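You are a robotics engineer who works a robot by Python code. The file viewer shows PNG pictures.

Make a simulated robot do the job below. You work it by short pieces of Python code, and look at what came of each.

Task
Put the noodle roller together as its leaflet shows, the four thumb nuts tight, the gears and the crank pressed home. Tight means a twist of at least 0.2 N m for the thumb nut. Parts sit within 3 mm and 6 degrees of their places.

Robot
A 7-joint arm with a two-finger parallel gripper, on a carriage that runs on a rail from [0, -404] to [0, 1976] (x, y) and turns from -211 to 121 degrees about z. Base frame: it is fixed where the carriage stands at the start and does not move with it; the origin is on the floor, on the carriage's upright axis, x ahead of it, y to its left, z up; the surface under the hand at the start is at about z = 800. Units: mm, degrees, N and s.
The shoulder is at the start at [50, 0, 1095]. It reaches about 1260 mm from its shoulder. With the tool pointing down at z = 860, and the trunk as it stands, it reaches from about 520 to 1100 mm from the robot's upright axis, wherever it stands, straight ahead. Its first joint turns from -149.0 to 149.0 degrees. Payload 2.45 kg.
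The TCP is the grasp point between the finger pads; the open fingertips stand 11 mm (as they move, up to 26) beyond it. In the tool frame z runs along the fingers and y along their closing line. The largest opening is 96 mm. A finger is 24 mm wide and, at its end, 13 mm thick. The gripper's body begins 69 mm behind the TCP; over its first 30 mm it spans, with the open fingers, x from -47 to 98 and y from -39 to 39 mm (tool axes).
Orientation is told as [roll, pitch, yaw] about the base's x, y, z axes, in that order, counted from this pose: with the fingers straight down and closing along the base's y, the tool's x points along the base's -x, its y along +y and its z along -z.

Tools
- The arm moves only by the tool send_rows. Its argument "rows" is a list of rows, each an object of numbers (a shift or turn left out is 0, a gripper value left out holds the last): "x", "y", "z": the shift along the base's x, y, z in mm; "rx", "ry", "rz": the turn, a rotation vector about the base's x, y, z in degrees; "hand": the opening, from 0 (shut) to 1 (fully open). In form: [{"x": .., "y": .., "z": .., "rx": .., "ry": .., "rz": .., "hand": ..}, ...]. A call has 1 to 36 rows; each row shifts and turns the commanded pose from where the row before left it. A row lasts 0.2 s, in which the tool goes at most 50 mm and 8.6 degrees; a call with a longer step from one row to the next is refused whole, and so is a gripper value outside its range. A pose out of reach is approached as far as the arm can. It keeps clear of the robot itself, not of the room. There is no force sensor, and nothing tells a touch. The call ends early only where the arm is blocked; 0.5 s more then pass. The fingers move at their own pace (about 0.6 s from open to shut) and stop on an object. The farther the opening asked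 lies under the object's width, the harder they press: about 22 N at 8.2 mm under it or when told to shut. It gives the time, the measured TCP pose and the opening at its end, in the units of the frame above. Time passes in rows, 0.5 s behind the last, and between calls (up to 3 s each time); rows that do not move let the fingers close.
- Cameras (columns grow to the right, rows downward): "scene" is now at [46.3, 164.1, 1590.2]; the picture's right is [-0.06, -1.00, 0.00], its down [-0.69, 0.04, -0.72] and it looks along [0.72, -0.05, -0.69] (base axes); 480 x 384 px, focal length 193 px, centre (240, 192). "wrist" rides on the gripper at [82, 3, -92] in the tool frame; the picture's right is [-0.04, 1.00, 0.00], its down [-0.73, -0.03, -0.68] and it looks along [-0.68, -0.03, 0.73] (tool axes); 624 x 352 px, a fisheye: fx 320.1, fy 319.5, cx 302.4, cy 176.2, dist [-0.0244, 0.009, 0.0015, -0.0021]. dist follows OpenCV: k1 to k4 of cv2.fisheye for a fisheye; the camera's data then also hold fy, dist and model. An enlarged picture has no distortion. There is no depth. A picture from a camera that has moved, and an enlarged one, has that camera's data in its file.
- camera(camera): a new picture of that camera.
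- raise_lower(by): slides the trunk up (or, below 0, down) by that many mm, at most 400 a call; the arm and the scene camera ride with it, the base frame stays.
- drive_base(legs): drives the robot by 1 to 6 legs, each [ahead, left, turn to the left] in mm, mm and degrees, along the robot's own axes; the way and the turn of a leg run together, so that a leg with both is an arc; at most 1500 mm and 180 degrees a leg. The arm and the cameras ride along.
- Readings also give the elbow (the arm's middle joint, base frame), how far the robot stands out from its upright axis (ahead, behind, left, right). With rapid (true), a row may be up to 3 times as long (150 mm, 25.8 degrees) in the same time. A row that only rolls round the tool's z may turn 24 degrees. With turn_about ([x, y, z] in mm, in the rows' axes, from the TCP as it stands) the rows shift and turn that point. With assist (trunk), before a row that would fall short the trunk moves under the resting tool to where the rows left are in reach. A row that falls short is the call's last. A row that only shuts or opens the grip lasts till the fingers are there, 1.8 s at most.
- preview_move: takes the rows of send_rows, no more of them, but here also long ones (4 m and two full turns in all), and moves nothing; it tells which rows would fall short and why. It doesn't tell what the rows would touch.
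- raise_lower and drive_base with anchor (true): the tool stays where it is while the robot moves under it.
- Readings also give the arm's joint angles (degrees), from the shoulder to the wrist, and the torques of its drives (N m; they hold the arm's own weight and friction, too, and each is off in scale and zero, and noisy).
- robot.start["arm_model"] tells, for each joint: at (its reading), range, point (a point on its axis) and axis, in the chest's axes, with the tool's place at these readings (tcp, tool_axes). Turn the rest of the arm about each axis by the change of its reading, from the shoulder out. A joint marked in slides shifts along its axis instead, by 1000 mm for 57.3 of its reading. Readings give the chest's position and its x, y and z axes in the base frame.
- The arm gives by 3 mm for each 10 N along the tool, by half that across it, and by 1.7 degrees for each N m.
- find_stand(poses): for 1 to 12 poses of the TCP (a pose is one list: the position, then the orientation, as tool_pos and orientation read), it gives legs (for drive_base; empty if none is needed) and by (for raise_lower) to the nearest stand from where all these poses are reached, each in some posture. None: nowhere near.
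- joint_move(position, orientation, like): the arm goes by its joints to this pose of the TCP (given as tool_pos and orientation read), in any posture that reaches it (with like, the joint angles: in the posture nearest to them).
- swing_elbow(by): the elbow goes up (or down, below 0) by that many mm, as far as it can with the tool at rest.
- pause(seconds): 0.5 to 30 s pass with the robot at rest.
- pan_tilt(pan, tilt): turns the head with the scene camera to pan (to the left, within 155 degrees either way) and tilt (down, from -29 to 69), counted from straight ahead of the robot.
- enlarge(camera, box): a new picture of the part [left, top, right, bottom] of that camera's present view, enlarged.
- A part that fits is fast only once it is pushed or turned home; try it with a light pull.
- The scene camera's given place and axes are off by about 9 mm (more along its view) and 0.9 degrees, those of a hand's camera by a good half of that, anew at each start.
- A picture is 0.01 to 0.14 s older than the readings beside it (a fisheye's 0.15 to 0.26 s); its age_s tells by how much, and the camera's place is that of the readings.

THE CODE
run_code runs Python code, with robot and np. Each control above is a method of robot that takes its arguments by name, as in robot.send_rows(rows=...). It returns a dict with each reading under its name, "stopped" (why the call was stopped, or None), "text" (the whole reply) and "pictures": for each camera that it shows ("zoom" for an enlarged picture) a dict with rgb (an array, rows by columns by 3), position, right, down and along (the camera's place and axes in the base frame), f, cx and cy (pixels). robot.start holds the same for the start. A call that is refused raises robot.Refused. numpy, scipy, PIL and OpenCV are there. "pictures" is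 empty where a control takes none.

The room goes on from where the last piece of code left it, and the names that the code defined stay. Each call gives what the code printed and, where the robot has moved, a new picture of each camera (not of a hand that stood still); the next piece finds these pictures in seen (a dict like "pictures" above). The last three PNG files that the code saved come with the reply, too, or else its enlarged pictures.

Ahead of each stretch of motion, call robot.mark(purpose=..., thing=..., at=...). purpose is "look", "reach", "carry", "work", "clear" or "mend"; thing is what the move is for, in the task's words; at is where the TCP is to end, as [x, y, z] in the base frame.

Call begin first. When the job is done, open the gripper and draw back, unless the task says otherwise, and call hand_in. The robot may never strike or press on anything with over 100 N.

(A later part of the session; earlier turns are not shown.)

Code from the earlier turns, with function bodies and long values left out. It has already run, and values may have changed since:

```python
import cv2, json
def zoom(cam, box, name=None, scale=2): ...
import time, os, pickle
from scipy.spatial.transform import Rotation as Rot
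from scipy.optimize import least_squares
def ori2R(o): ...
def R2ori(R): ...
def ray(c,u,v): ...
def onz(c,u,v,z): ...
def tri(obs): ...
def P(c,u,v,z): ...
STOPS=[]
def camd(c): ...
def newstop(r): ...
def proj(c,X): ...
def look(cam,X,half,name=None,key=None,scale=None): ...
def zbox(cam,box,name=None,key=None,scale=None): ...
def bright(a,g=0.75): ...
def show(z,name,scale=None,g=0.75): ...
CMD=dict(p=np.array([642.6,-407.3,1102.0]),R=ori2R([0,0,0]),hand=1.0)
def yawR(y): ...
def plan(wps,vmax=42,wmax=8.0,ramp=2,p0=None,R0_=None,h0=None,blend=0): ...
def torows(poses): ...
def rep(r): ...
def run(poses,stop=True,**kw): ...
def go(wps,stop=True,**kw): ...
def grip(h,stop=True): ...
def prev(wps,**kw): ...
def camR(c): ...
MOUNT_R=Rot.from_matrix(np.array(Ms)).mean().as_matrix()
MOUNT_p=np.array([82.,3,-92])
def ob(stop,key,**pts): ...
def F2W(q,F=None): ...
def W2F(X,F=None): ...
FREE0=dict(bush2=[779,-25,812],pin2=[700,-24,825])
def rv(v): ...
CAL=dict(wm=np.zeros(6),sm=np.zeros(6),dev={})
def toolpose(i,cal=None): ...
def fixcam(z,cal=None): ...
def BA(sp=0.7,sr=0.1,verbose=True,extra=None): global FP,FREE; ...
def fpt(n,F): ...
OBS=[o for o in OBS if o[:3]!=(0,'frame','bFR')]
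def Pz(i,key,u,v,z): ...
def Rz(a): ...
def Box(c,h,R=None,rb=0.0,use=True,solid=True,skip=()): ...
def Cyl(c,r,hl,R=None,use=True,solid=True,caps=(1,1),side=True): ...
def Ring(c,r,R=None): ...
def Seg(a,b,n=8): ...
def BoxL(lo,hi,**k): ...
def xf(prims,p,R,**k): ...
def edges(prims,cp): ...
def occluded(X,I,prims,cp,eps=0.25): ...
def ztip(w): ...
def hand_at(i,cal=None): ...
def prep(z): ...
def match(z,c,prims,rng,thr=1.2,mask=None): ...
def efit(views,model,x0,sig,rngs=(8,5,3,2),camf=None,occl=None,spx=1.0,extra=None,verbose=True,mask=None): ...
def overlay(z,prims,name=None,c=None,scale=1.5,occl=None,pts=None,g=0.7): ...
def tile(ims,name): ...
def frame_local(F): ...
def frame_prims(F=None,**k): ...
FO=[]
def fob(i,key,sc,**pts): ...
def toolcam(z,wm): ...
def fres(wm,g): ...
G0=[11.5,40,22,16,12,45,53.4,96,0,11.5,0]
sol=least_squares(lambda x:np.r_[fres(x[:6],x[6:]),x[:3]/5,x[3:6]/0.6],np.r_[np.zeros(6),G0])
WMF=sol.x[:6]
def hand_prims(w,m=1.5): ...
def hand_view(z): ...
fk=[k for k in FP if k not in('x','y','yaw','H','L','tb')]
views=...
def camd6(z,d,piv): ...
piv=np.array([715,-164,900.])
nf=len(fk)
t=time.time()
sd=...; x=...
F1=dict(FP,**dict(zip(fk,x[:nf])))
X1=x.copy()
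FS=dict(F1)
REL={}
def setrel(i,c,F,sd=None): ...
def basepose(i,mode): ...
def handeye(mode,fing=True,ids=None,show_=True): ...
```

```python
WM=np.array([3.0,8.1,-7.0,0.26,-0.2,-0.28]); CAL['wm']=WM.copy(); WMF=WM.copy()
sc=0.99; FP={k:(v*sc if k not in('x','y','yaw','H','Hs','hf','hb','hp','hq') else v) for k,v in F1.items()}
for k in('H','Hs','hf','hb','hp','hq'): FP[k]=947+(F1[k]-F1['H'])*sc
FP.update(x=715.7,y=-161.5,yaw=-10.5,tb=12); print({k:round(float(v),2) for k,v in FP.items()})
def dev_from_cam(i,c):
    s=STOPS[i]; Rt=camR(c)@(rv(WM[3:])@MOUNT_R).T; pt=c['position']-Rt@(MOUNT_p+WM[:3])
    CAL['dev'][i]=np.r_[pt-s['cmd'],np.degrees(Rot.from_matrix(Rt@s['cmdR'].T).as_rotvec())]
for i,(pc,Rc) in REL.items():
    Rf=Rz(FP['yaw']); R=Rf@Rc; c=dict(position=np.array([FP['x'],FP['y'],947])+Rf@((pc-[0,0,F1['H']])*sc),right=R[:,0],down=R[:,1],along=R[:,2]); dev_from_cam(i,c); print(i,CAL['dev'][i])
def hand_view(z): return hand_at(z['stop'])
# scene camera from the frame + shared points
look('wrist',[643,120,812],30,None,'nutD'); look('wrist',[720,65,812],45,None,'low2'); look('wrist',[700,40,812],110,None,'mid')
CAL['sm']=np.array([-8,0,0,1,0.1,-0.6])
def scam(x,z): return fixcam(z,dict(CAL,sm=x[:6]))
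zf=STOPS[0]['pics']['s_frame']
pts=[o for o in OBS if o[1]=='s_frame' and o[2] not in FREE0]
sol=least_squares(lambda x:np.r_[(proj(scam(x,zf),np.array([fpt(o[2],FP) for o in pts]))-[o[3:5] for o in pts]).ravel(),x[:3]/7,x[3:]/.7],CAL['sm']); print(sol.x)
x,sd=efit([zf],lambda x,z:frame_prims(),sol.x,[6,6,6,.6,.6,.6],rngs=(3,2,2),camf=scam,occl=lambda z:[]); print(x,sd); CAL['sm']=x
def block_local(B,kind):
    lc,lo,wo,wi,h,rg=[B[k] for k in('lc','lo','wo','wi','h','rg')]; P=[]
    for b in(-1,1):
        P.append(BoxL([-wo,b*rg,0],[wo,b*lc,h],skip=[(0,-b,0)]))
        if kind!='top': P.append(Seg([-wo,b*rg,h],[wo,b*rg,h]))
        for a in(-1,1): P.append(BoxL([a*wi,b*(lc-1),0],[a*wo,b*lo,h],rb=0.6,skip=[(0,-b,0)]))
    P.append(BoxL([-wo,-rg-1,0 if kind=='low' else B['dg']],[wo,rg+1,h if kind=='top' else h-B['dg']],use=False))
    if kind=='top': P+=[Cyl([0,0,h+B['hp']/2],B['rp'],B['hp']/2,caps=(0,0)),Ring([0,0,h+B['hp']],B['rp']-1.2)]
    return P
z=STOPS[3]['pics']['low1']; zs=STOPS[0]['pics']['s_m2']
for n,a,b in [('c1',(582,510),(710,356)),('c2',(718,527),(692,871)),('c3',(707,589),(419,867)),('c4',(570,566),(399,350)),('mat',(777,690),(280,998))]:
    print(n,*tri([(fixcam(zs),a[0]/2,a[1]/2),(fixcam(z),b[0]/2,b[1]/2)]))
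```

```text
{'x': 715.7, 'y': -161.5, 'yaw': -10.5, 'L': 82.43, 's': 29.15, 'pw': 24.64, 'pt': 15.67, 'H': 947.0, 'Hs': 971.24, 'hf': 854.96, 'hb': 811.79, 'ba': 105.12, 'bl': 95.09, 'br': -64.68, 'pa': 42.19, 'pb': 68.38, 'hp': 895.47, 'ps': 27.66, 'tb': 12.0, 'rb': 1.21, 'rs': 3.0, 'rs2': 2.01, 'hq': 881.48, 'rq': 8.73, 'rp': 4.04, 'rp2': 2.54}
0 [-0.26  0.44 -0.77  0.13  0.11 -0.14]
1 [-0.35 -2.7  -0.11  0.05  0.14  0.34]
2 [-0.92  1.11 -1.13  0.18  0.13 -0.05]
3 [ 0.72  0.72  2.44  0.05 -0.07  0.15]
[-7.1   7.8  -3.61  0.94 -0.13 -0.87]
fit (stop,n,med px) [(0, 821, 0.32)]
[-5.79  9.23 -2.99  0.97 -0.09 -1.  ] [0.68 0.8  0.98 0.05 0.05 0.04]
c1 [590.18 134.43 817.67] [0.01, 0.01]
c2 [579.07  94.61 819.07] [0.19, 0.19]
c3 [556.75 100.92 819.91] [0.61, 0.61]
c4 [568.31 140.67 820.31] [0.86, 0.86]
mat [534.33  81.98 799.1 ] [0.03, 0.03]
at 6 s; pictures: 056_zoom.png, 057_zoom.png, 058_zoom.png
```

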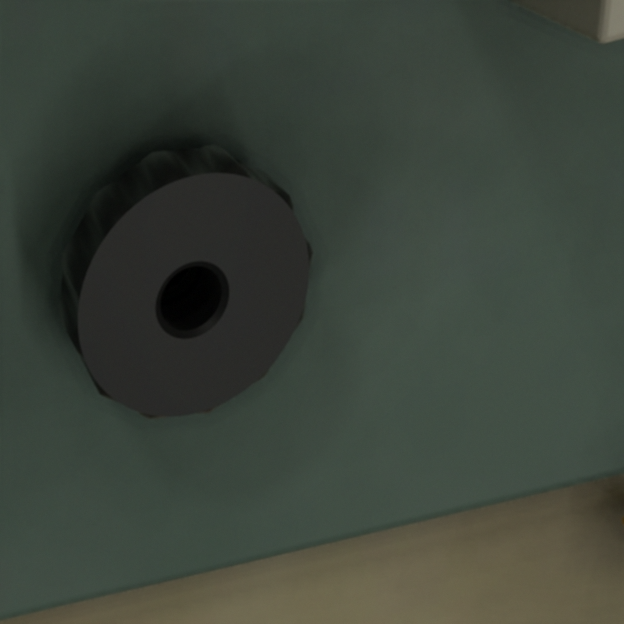

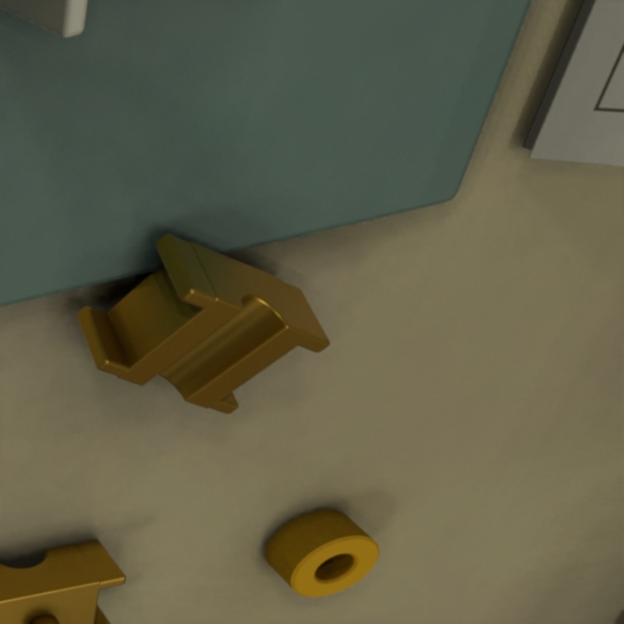

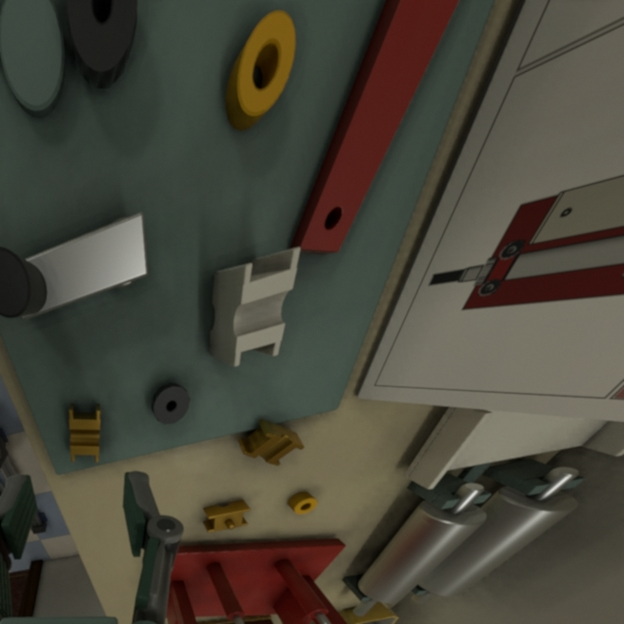

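```python
BL=dict(lc=14,lo=21,wo=12,wi=9,h=16,rg=6.5,dg=5)
bk=['lc','lo','wo','wi','h','rg']
z=STOPS[3]['pics']['low1']; zs=STOPS[3]['pics']['s_hand']
def blk(x,z): return xf(block_local(dict(BL,**dict(zip(bk,x[4:]))),'low'),x[:3],Rz(x[3]))
x,sd=efit([z,STOPS[0]['pics']['s_m2']],blk,[573.5,117.5,803,-15]+[BL[k] for k in bk],[2,2,1.5,3,1,1,1,1,2,1],rngs=(12,8,4,2,2),occl=hand_view); print(x,sd)
tile([overlay(z,blk(x,z),scale=1.2),overlay(STOPS[0]['pics']['s_m2'],blk(x,z),scale=2)],'a.png'); XL1=x.copy()
zm=fixcam(STOPS[3]['pics']['mid']); z2=fixcam(STOPS[0]['pics']['s_m2'])
for a,b in [((304,405),(143,214)),((371,401),(146,273)),((332,470),(-6,283)),((602,371),(171,406)),((224,298),(266,66)),((375,194),(334,218)),((129,550),(30,50))]:
    print(tri([(z2,a[0]/2,a[1]/2),(zm,b[0],b[1])]))
```

```text
fit (stop,n,med px) [(3, 327, 0.41), (0, 404, 0.47)]
[573.47 118.11 802.05 -15.76  14.37  21.13  11.78   8.74  17.4    6.81] [0.02 0.04 0.13 0.05 0.05 0.04 0.02 0.03 0.16 0.05]
(array([631.06, 217.13, 826.46]), [0.38, 0.38])
(array([630.25, 196.81, 826.84]), [0.72, 0.72])
(array([564.79, 207.56, 881.65]), [1.27, 1.27])
(array([642.1 , 123.79, 817.52]), [0.31, 0.31])
(array([684.38, 242.54, 816.78]), [0.53, 0.53])
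(array([729.84, 192.31, 809.98]), [0.36, 0.36])
(array([594.35, 272.26, 810.  ]), [0.57, 0.57])
at 6 s; pictures: a.png
```

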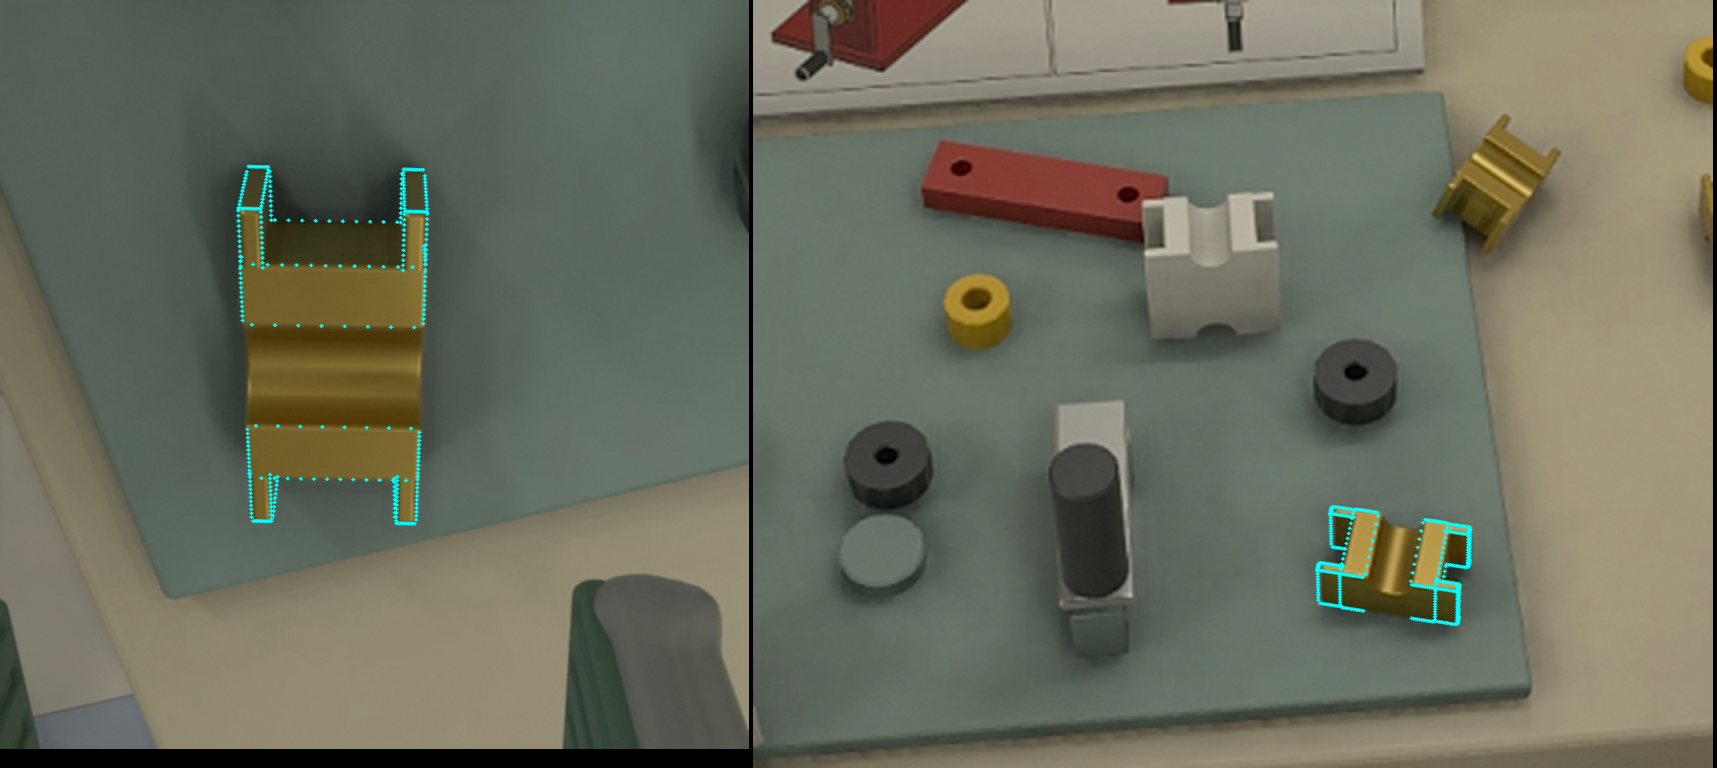

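```python
BL.update(dict(zip(bk,XL1[4:])))
def cmd_for(p,R,i=None):
    d=CAL['dev'].get(len(STOPS)-1 if i is None else i,np.zeros(6)); return np.array(p,float)-d[:3], rv(-d[3:])@R
p,R=cmd_for([573.47,118.11,834.5],yawR(-105.76)); print(p,R2ori(R))
go([(p+[0,0,35],R,0.42),(p,R,0.42,25)],stop=False)
r=grip(0.14)
CAL['dev'][4]=CAL['dev'][3].copy()
z=zbox('wrist',[235,80,345,190],None,'held'); overlay(z,blk(XL1,z),'a.png',scale=1.5);
```

```text
[572.75 117.39 832.06] [  -0.05   -0.07 -105.91]
t 7.5 pos [574.6, 117.8, 833.8] ori [0.0, 0.0, -106.0] w 39.8 err [1.85 0.41 1.74] [ 0.05 -0.07 -0.09] stopped None
   q [-12.6, 85.2, 2.9, 1.6, 0.0, -85.2, 118.6] tq [0.41, 11.18, -1.94, -2.94, 0.06, -0.3, 0.06] chest [-0.3, 0.2, 1094.8]
t 8.2 pos [573.7, 117.2, 833.6] ori [0.0, 0.0, -106.1] w 24.0 err [ 0.95 -0.19  1.54] [ 0.05 -0.07 -0.19] stopped None
   q [-12.6, 85.3, 2.9, 1.6, 0.0, -85.3, 118.6] tq [0.93, 10.92, -0.26, -0.28, 0.2, 0.0, -0.19] chest [-0.5, 0.1, 1094.8]
   stop 4
at 8 s; pictures: scene, wrist, a.png
```

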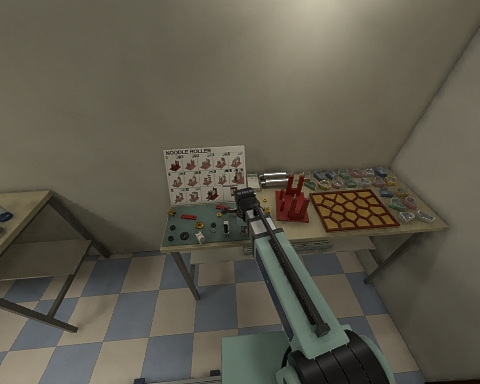

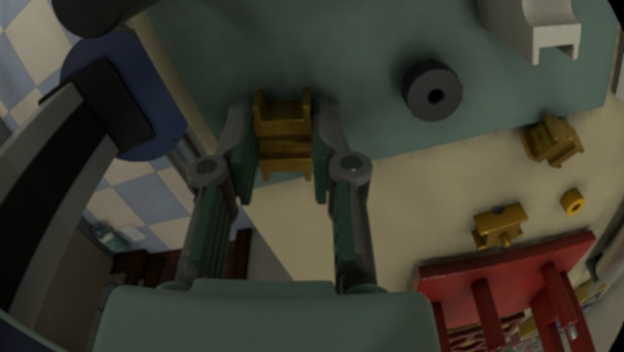

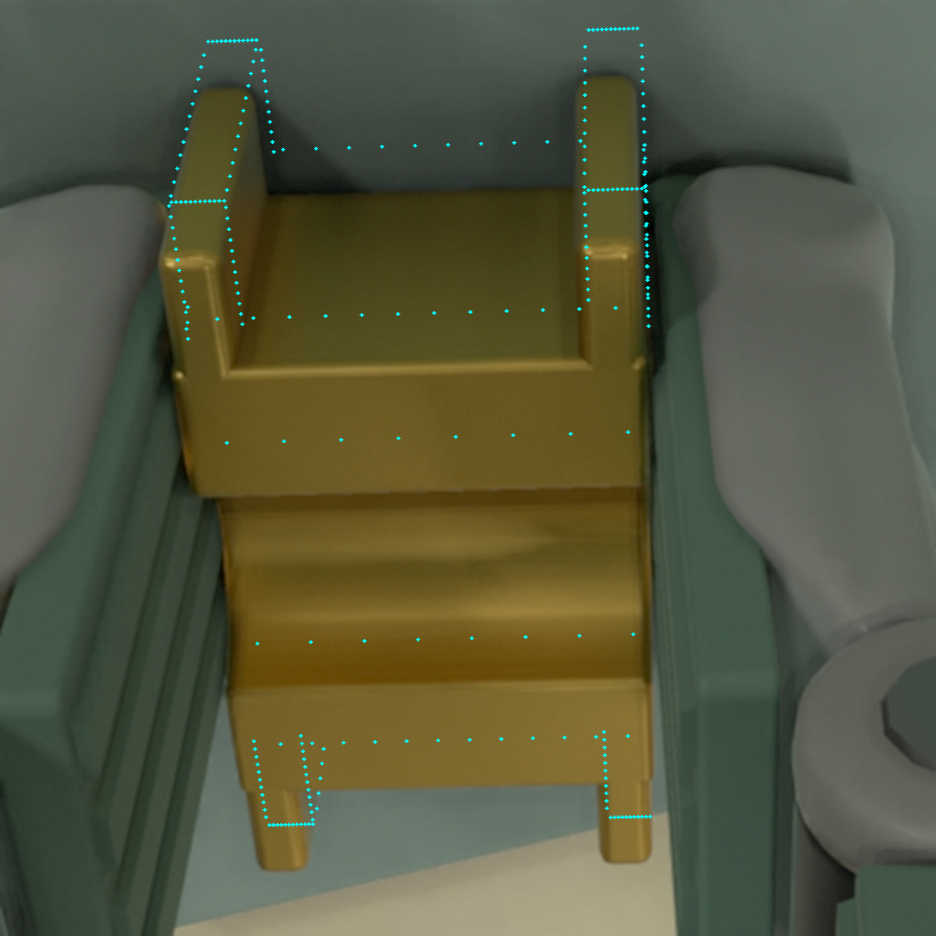

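```python
def pose6(x): return np.array(x[:3]), rv([x[3],x[4],0])@Rz(x[5])
z3=STOPS[3]['pics']['low1']; z4=STOPS[4]['pics']['held']
bk=['lc','lo','wi','h','rg']
def blk2(x,z):
    B=dict(BL,wo=12.0,**dict(zip(bk,x[12:]))); p,R=pose6(x[:6] if z['stop']==3 else x[6:12]); return xf(block_local(B,'low'),p,R)
def hv(z): 
    p,R=toolpose(z['stop']); return xf(hand_prims(STOPS[z['stop']]['w']+1,0),p,R)
x0=np.r_[XL1[:3],0,0,XL1[3],XL1[:3]+[-0.7,-2,2],0,0,XL1[3],[BL[k] for k in bk]]
x,sd=efit([z3,z4],blk2,x0,[3,3,4,.3,.3,2,3,3,4,1,1,2,1,1,1,1,1],rngs=(16,10,6,4,3,3),occl=hv); print(x,sd)
print('in tool',toolpose(4)[1].T@(x[6:9]-toolpose(4)[0]))
tile([overlay(z,blk2(x,z),scale=1.1,occl=hv(z)) for z in(z3,z4)],'a.png'); XL2=x.copy()
look('wrist',[715,-110,880],130,None,'frame'); look('wrist',[642,124,812],30,None,'nutD');
```

```text
fit (stop,n,med px) [(3, 343, 0.51), (4, 334, 0.81)]
[573.05 117.03 798.9    0.02  -0.04 -15.81 572.43 116.06 803.23   0.64  -0.32 -15.91  14.55  21.4    8.88  17.62   6.87] [0.05 0.1  0.24 0.18 0.14 0.06 0.04 0.07 0.14 0.15 0.11 0.04 0.04 0.05 0.02 0.1  0.04]
in tool [-2.26 -0.45 31.27]
at 8 s; pictures: a.png
```

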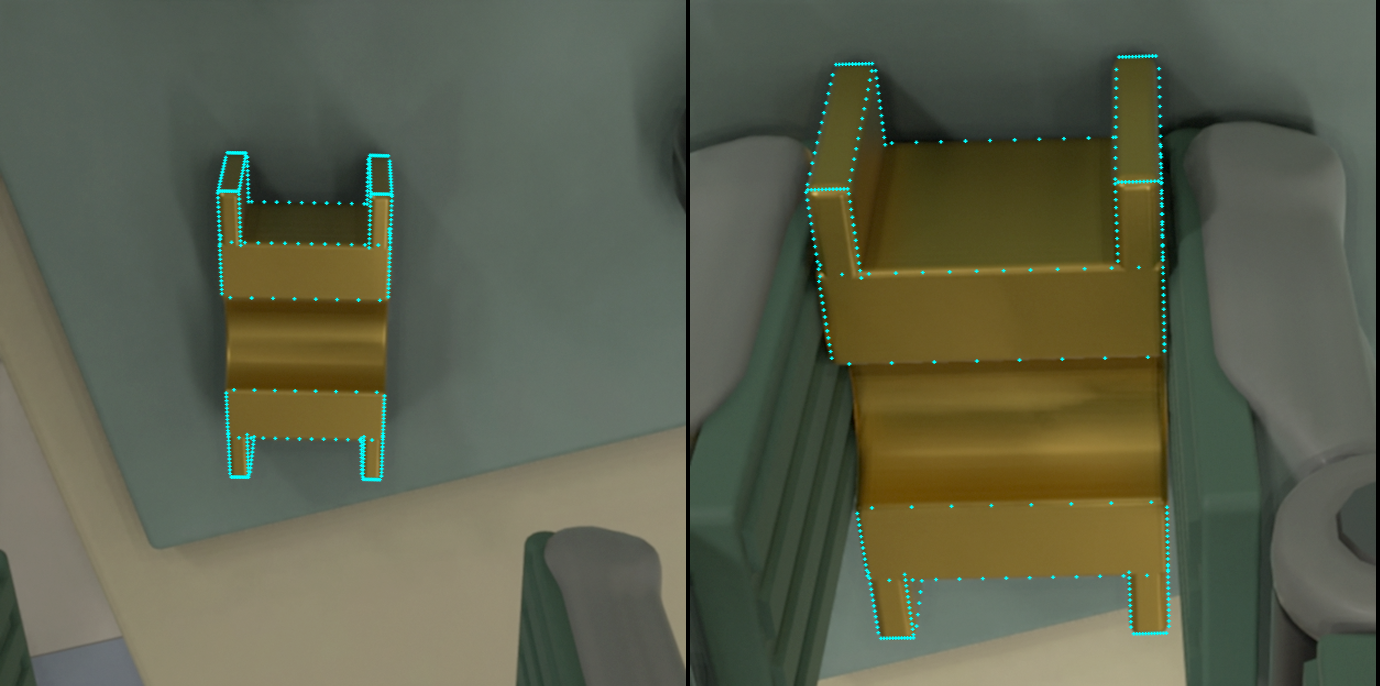

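```python
def locate(views,prims=None,rngs=(8,5,3,2),sig=(2,2,2,.3,.3,.3),hv_=None,store=True,static=None):
    """tool pose error at one stop from known static things"""
    i=views[0]['stop']; d0=CAL['dev'].get(i,np.r_[(STOPS[i]['pos']-STOPS[i]['cmd'])*0.5,0,0,0]); CAL['dev'][i]=d0
    prims=prims or frame_prims()
    x,sd=efit(views,lambda x,z:prims,d0,sig,rngs=rngs,camf=lambda x,z:fixcam(z,dict(CAL,dev={i:x})),occl=hv_ or hand_view)
    if store: CAL['dev'][i]=x
    print('dev',i,x,'+-',sd,'read',STOPS[i]['pos']-STOPS[i]['cmd']); return x
zf=STOPS[4]['pics']['frame']; locate([zf]); locate([STOPS[3]['pics']['frame']])
NUT=dict(r=12.5,h=12,rh=3.9)
def nut_local(N): return [Cyl([0,0,N['h']/2],N['r'],N['h']/2,caps=(0,1),side=False),Ring([0,0,N['h']],N['rh'])]
zs=[STOPS[3]['pics']['nutD'],STOPS[4]['pics']['nutD']]
nm=lambda x,z: xf(nut_local(dict(NUT,r=x[3],rh=x[4])),x[:3]-[0,0,12],np.eye(3))
x,sd=efit(zs,nm,[641.5,123,816,12.5,3.9],[3,3,3,1,1],rngs=(25,15,8,4,3),occl=hand_view); print(x,sd)
tile([overlay(zf,frame_prims(),scale=1.1)]+[overlay(z,nm(x,z),scale=.7) for z in zs],'a.png')
```

```text
fit (stop,n,med px) [(4, 409, 0.49)]
dev 4 [ 0.1   1.82 -0.05  0.19 -0.27 -0.22] +- [0.29 0.56 0.36 0.06 0.06 0.08] read [ 0.95 -0.19  1.54]
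fit (stop,n,med px) [(3, 500, 0.46)]
dev 3 [ 0.72  0.67  2.38  0.04 -0.08  0.16] +- [0.29 0.5  0.47 0.07 0.07 0.07] read [1.1 0.4 0.7]
fit (stop,n,med px) [(3, 55, 0.94), (4, 55, 0.86)]
[641.9  123.9  818.02  12.91   3.84] [0.06 0.09 0.19 0.04 0.02]
at 8 s; pictures: a.png
```

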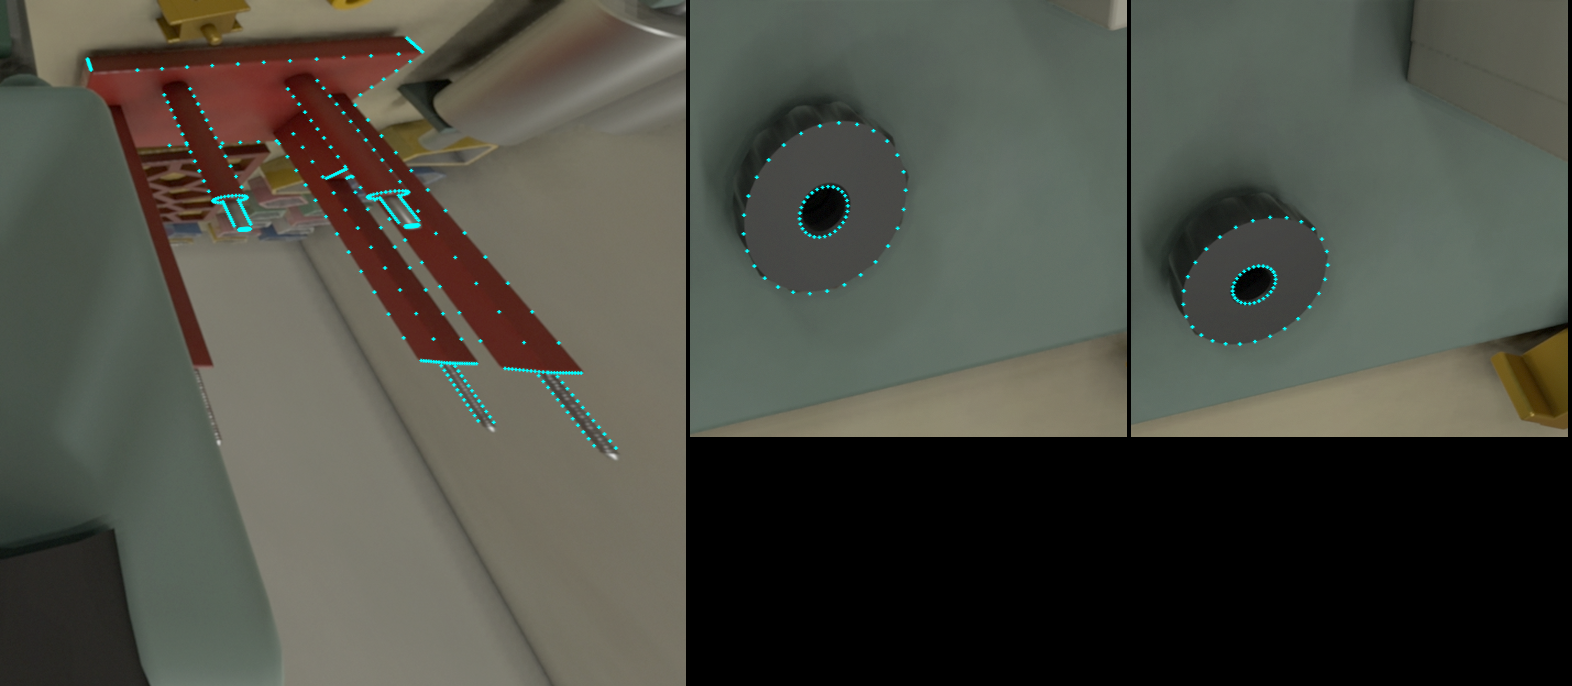

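```python
k=0.985
BL.update(lc=14.55*k,lo=21.4*k,wo=12*k,wi=8.88*k,h=17.62*k,rg=6.87*k)
def inhand(p,R,i):
    pt,Rt=toolpose(i); return Rt.T@(p-pt),Rt.T@R
CAMT=MOUNT_p+WM[:3]
HELD=dict(p=CAMT+(np.array([-2.26,-0.45,31.27])-CAMT)*k, R=(rv(CAL['dev'][3][3:]*0)@yawR(-105.76)).T@Rz(-15.91))
def tool_for(p,R):
    Rt=R@HELD['R'].T; return np.array(p,float)-Rt@HELD['p'],Rt
def slot(a,z,b=0): return F2W([a*FP['L'],b,z]),Rz(FP['yaw'])
p,R=tool_for(*slot(-1,955)); print(p,R2ori(R))
robot.mark(purpose='carry',thing='lower bearing block 1',at=[float(v) for v in p-[0,0,80]])
P0=CMD['p'].copy()
go([(P0+[0,0,45],CMD['R']),([600,20,975],yawR(-103)),(p+[-8,40,42],R),(p+[0,0,30],R),(p,R,None,18)])
def views_slot(a,zc=950,half=42,sc=True):
    X=F2W([a*FP['L'],0,zc]); v=[look('wrist',X,half,None,'w1'),look('wrist',F2W([a*FP['L']*0.3,20,860]),130,None,'w2')]
    if sc: v.append(look('scene',X,90,None,'s1'))
    return v
V=views_slot(-1); show(V[0],'a.png',1.5); show(V[2],'b.png',2); look('scene',CMD['p']+[0,0,70],130,'c.png','s2');
```

```text
[ 635.09 -145.59  984.32] [   0.      0.   -100.35]
t 11.2 pos [636.5, -144.3, 984.4] ori [0.2, 0.0, -100.3] w 24.0 err [1.41 1.29 0.08] [-0.04 -0.2   0.05] stopped None
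   q [13.9, 100.0, 4.9, 3.8, 0.0, -99.8, 86.4] tq [1.56, 16.95, 8.36, 6.11, 0.17, 0.22, -0.05] chest [0.0, 0.2, 1094.7]
   stop 5 cam in tool [ 81.63   2.66 -91.99] [-0.679, -0.0291, 0.7336]
at 11 s; pictures: scene, wrist, a.png, b.png, c.png
```

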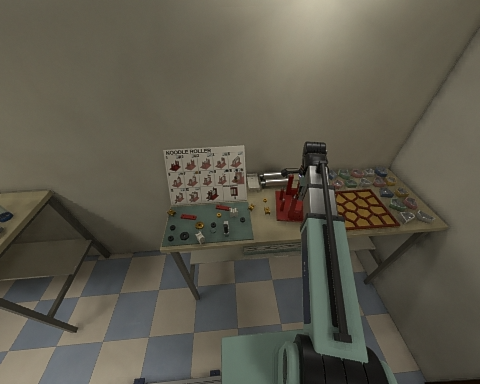

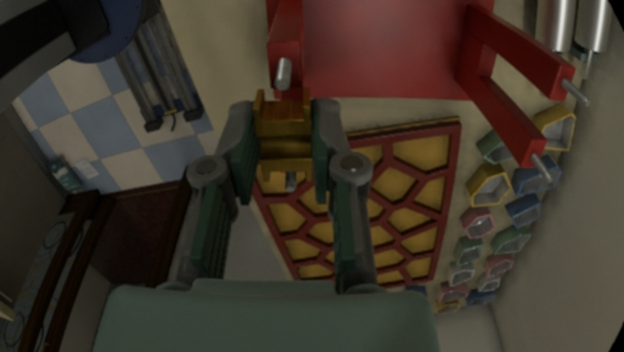

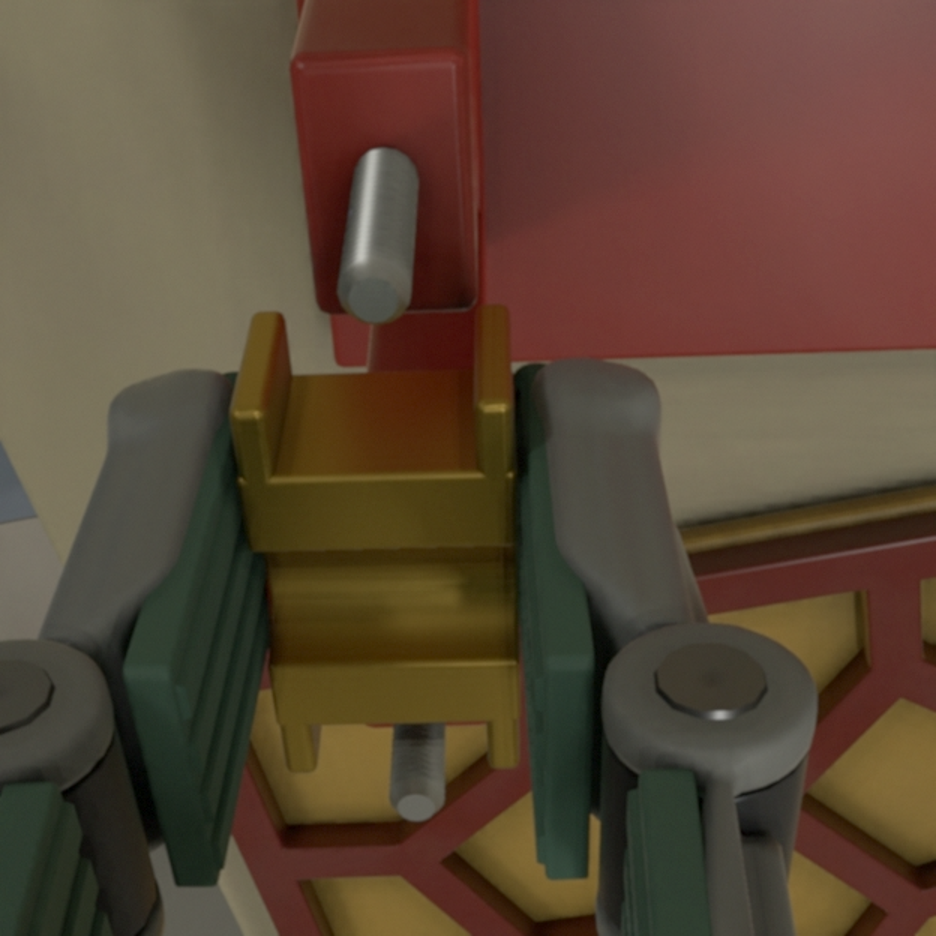

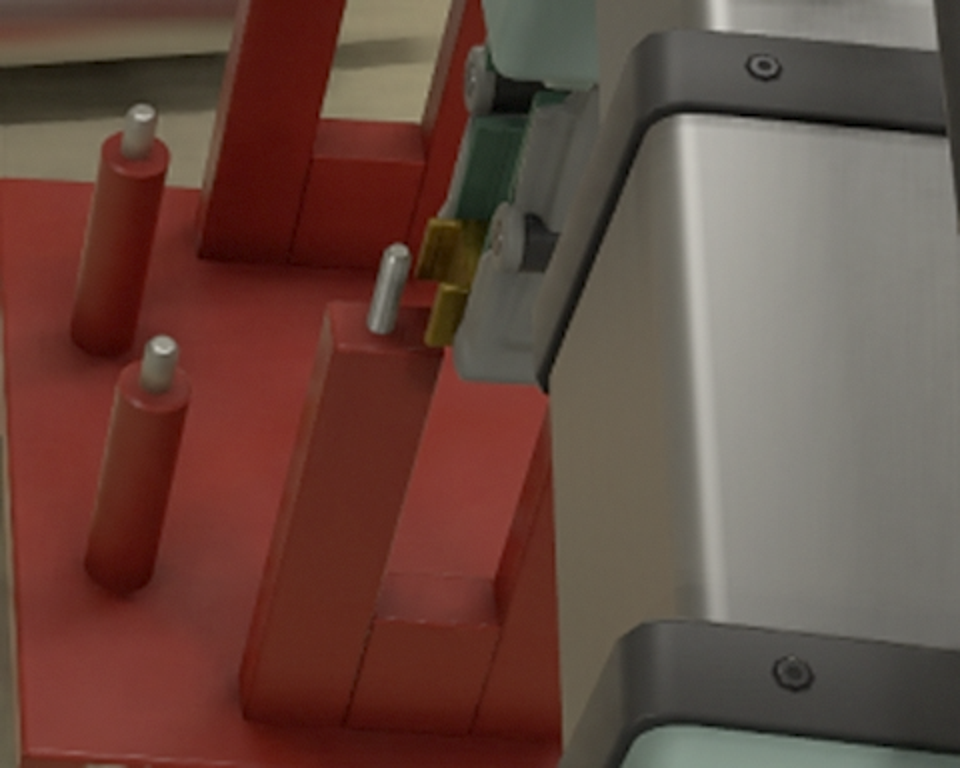

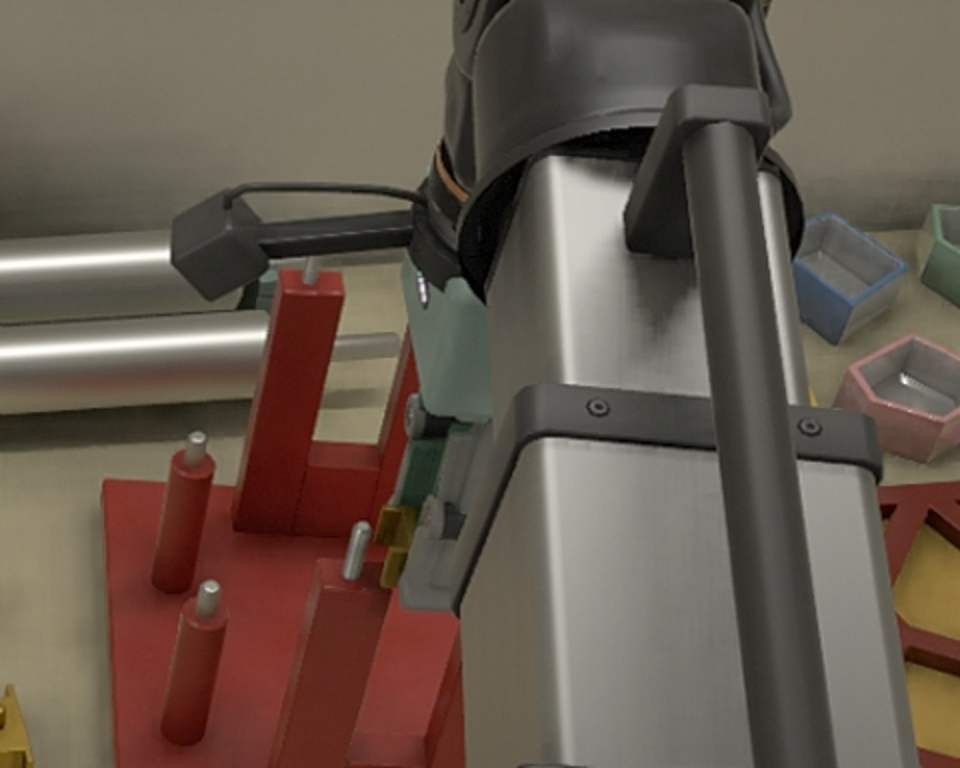

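```python
def arm_at(i):
    s=STOPS[i]; p,R=toolpose(i); wr=p-R[:,2]*216; sh=s['chest']+np.array([50,0,0.]); d=wr-sh; L=np.linalg.norm(d); d/=L
    y=np.cross([0,0,1.],d); y/=np.linalg.norm(y)
    return [Box((wr+sh)/2,[L/2+30,48,55],np.c_[d,y,np.cross(d,y)],use=False),Cyl(p-R[:,2]*170,42,60,R,use=False),Box(p+R@[65,5,-103],[38,18,18],R,use=False)]
def hv(z):
    i=z['stop']; p,R=toolpose(i); P=xf(hand_prims(STOPS[i]['w']+1,0.3),p,R)
    return P+(arm_at(i) if z['cam']=='scene' else [])
def scaled(prims,k):
    out=[]
    for q in prims:
        q=dict(q,c=q['c']*k)
        for key in('h','r','hl','d'):
            if key in q: q[key]=q[key]*k
        out.append(q)
    return out
PLACED={}
def static_prims(): return frame_prims()+[q for v in PLACED.values() for q in v]
def align(views,local,sh=(1,.3,1,1,1,.5),ssc=1e-4,rngs=(10,6,4,3,2),name='a.png',static=None,scale=1.0,showv=None,sdev=(2,2,2,.3,.3,.3)):
    i=views[0]['stop']; d0=CAL['dev'].get(i,np.r_[(STOPS[i]['pos']-STOPS[i]['cmd'])*0.5,0,0,0]); CAL['dev'][i]=d0
    S=static or static_prims()
    def held(x):
        k=1+x[12]; return CAMT+(HELD['p']+x[6:9]-CAMT)*k, rv(x[9:12])@HELD['R'],k
    def model(x,z):
        hp,hR,k=held(x); p,R=toolpose(i,dict(dev={i:x[:6]})); return S+xf(scaled(local,k),p+R@hp,R@hR)
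    camf=lambda x,z: fixcam(z,dict(CAL,dev={i:x[:6]},sm=CAL['sm']+np.r_[0,0,0,x[13:16]]))
    x,sd=efit(views,model,np.r_[d0,np.zeros(10)],np.r_[sdev,sh,ssc,.15,.15,.15],rngs=rngs,camf=camf,occl=hv)
    CAL['dev'][i]=x[:6]; hp,hR,k=held(x)
    if name: tile([overlay(z,model(x,z),c=camf(x,z),occl=hv(z),scale=scale*(1.6 if z['cam']=='scene' else 1)) for z in (showv or views)],name)
    HELD['p'],HELD['R']=hp,hR; p,R=toolpose(i); Pw,Rw=p+R@hp,R@hR
    print('dev',x[:6],sd[:6],'\nheld d',x[6:12],sd[6:12],'scale',round(k,4),round(sd[12],4),'scn',x[13:]); print('in hand',hp,'| in frame',W2F(Pw),'rot',Rot.from_matrix(Rz(FP['yaw']).T@Rw).as_euler('xyz',degrees=True))
    return Pw,Rw,k
Pw,Rw,k=align(V,block_local(BL,'low'),sh=(.5,.3,.5,1,1,.5),ssc=0.02,showv=[V[0],V[2]],scale=1.2)
```

```text
fit (stop,n,med px) [(5, 471, 0.44), (5, 976, 0.46), (5, 576, 0.46)]
dev [-0.68  1.05  2.72  0.13 -0.3  -0.1 ] [0.03 0.05 0.08 0.02 0.03 0.02] 
held d [-0.18  0.12  0.11  0.06  0.32 -0.07] [0.09 0.04 0.1  0.13 0.15 0.06] scale 1.0284 0.0017 scn [-0.03  0.02  0.03]
in hand [-3.58 -0.48 33.08] | in frame [-83.34  -1.61 953.95] rot [ 0.51 -0.21 -0.04]
at 11 s; pictures: a.png
```

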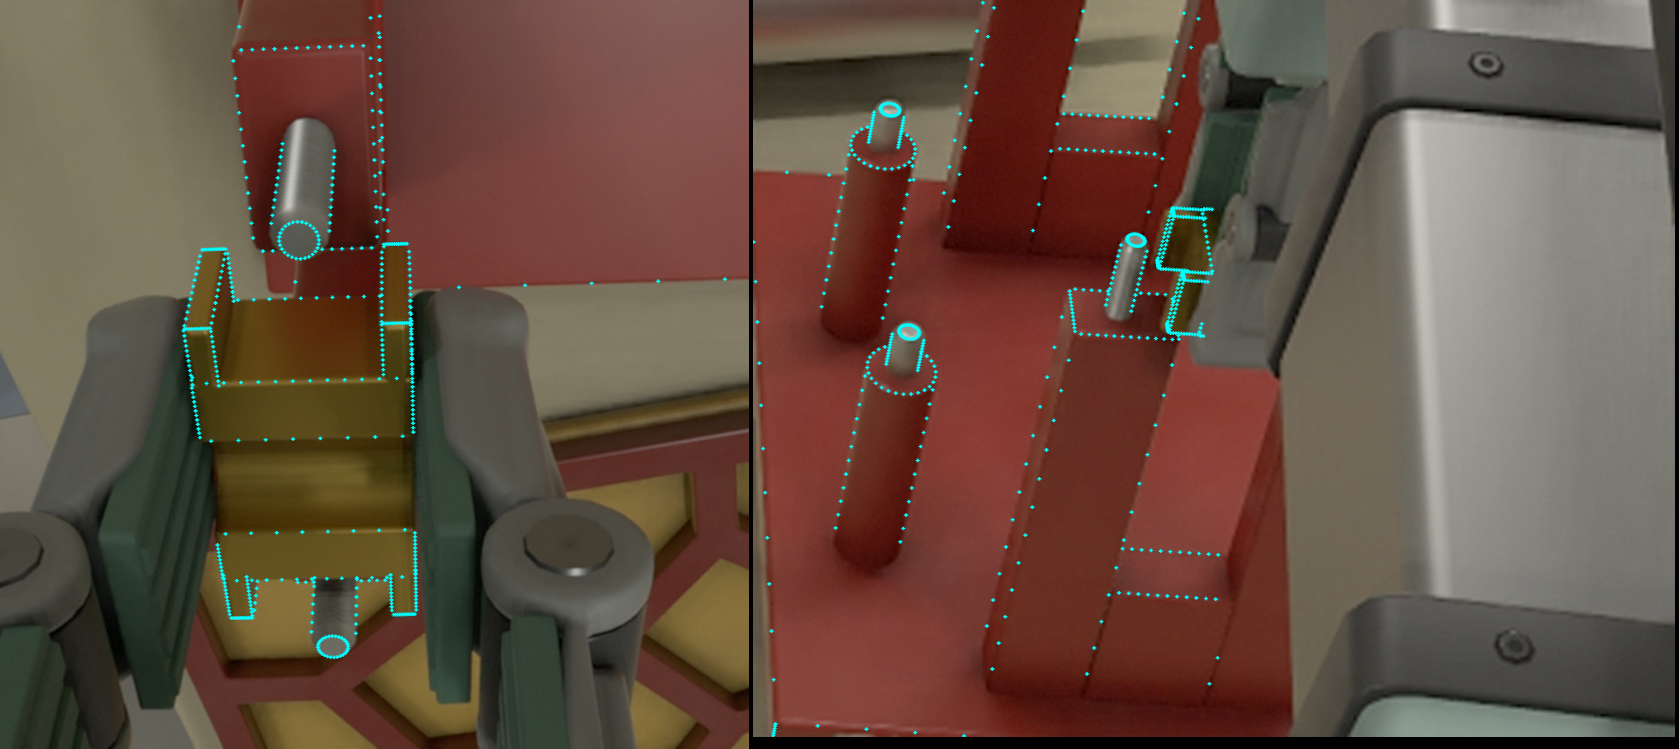

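```python
zs=look('scene',F2W([-82,18,962]),36,None,'s3'); print(zs['f'])
camf=lambda z: fixcam(z,dict(CAL,sm=CAL['sm']+np.r_[0,0,0,-0.03,0.02,0.03]))
hp0=CAMT+(HELD['p']-CAMT)/k
ims=[]
for kk in(None,0.99,1.01,1.028):
    p,R=toolpose(5); P=frame_prims()+([] if kk is None else xf(scaled(block_local(BL,'low'),kk),p+R@(CAMT+(hp0-CAMT)*kk),R@HELD['R']))
    ims.append(overlay(zs,P,c=camf(zs),occl=hv(zs),scale=2,g=0.6)[100:700,200:640])
tile(ims,'a.png')
```

```text
3081.5
at 11 s; pictures: a.png
```

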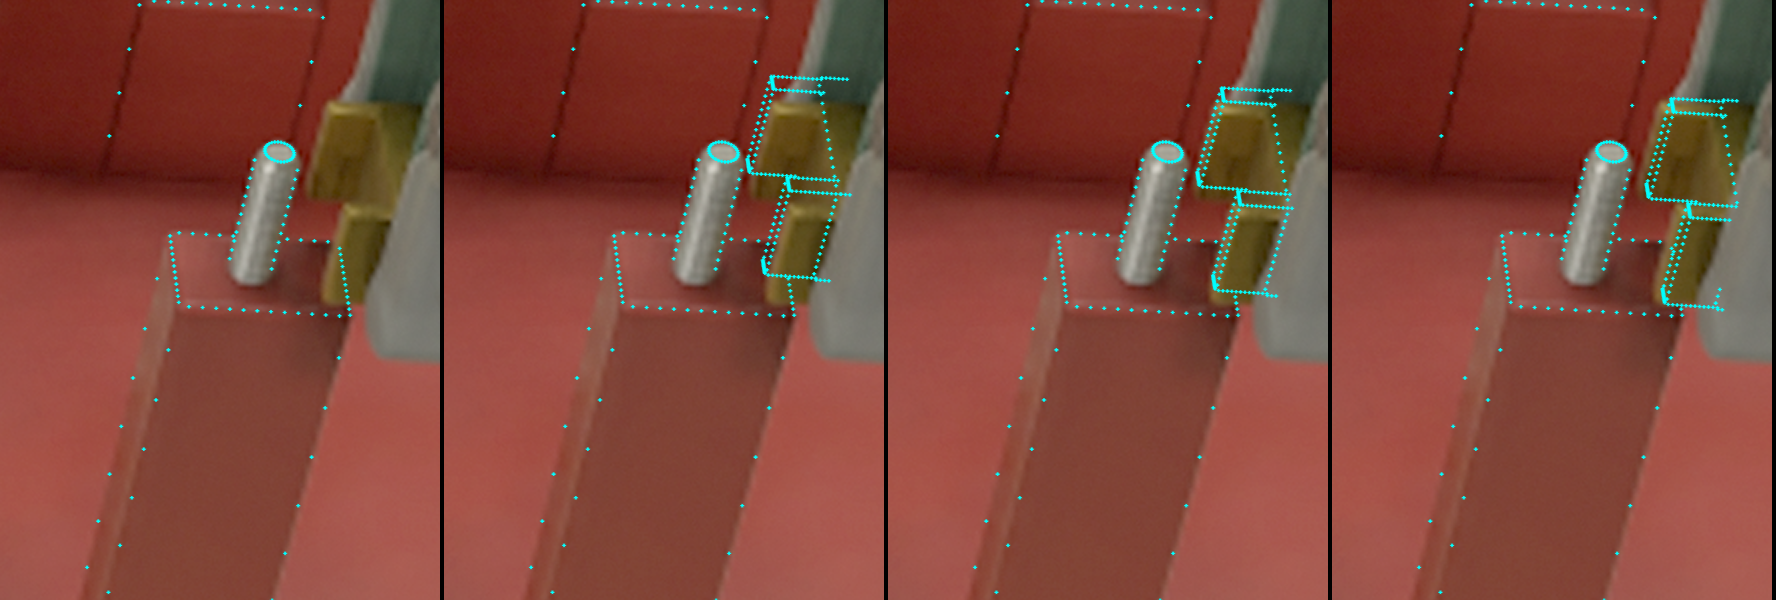

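```python
old=V[0]; new=look('wrist',F2W([-FP['L'],0,950]),42,None,'w1b')
print(camd({k:v for k,v in old.items() if k!='_g'})); print(camd(new))
def shift(a,b,box):
    A=a['rgb'][box[1]:box[3],box[0]:box[2]].astype(np.float32).mean(2); B=b['rgb'][box[1]:box[3],box[0]:box[2]].astype(np.float32).mean(2)
    return cv2.phaseCorrelate(A,B,cv2.createHanningWindow(A.shape[::-1],cv2.CV_32F))
print(shift(old,new,(170,10,350,200)),shift(old,new,(150,260,350,440)))
tile([bright(old['rgb']),bright(new['rgb'])],'a.png')
```

```text
{'position': array([ 653.4,  -64.4, 1076.4]), 'right': array([ 0.98, -0.22,  0.  ]), 'down': array([-0.16, -0.72,  0.68]), 'along': array([-0.15, -0.66, -0.73]), 'f': 1019.5, 'cx': 315.0, 'cy': 495.4, 'age_s': 0.219, 'stop': 5, 'cam': 'wrist'}
{'position': array([ 653.4,  -64.4, 1076.4]), 'right': array([ 0.98, -0.22,  0.  ]), 'down': array([-0.16, -0.72,  0.68]), 'along': array([-0.15, -0.66, -0.73]), 'f': 1019.5, 'cx': 315.0, 'cy': 495.4, 'age_s': 0.219, 'stop': 5, 'cam': 'wrist'}
((-0.014203132401377161, 0.012611549594595317), 0.9649533680743642) ((0.09971808601709142, 0.017163699952632783), 0.9590645412868923)
at 11 s; pictures: a.png
```

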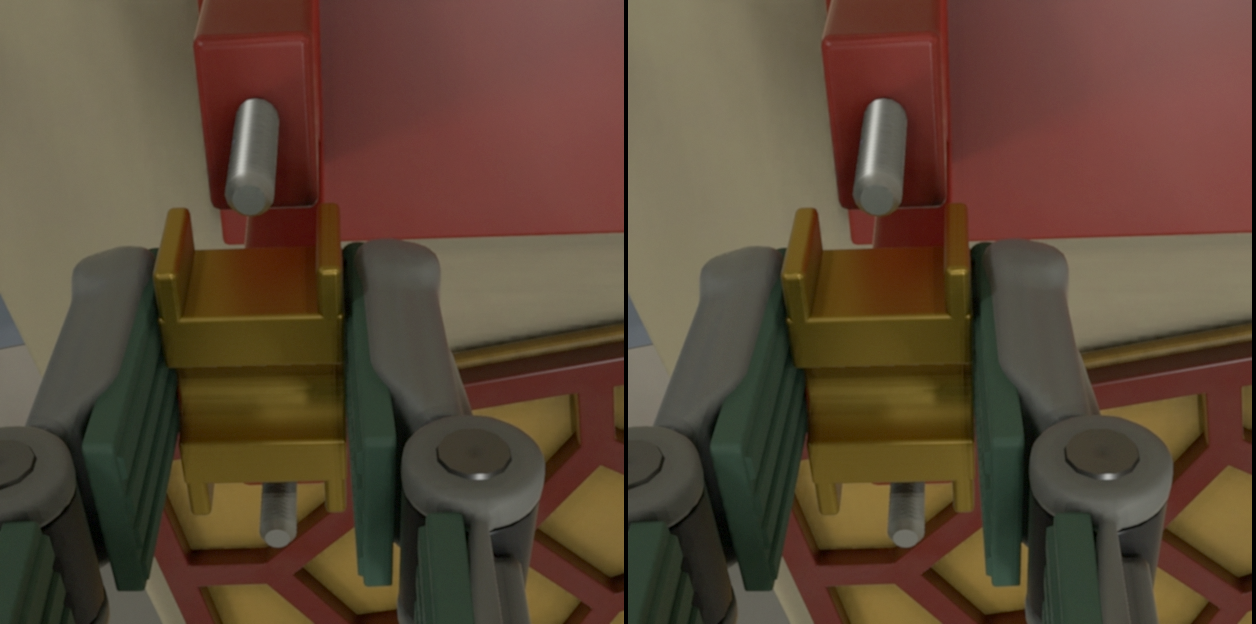

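```python
def settle(t=0.5):
    r=robot.pause(seconds=t); rep(r); s=newstop(r); s['cmd']=CMD['p'].copy(); s['cmdR']=CMD['R'].copy(); print('   stop',s['id']); return r
settle()
V=views_slot(-1); print(camd(V[0])); print(shift(old,V[0],(170,10,350,200)),shift(old,V[0],(150,260,350,440)))
HELD['p']=hp0
Pw,Rw,k=align(V,block_local(BL,'low'),sh=(.5,.3,.5,1,1,.5),ssc=0.02,showv=[V[0],V[2]],scale=1.2)
```

```text
t 11.7 pos [636.5, -144.2, 984.3] ori [0.2, 0.0, -100.3] w 24.0 err [ 1.41  1.39 -0.02] [-0.04 -0.2   0.05] stopped None
   q [13.9, 100.0, 4.9, 3.7, 0.0, -99.8, 86.4] tq [1.04, 17.81, 10.28, 7.13, 0.25, 0.03, -0.01] chest [0.0, 0.2, 1094.7]
   stop 6
{'position': array([ 653.5,  -64.4, 1076.4]), 'right': array([ 0.98, -0.22,  0.  ]), 'down': array([-0.16, -0.72,  0.68]), 'along': array([-0.15, -0.66, -0.73]), 'f': 1019.5, 'cx': 319.1, 'cy': 495.6, 'age_s': 0.195, 'stop': 6, 'cam': 'wrist'}
((2.9042594774940795, 13.070883910417393), 1.0911793037421174) ((4.058901993769226, 0.20291531609467484), 0.8123625999026828)
fit (stop,n,med px) [(6, 487, 0.43), (6, 978, 0.44), (6, 610, 0.41)]
dev [-0.63  1.22 -1.21  0.15 -0.26 -0.13] [0.03 0.05 0.07 0.02 0.03 0.02] 
held d [-0.03  0.02 -0.02 -0.08 -0.01 -0.03] [0.08 0.04 0.1  0.13 0.14 0.05] scale 1.007 0.0015 scn [-0.01  0.01  0.02]
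in hand [-1.77 -0.22 30.31] | in frame [-83.1    0.37 952.79] rot [ 0.51 -0.25 -0.04]
at 12 s; pictures: scene, wrist, a.png
```

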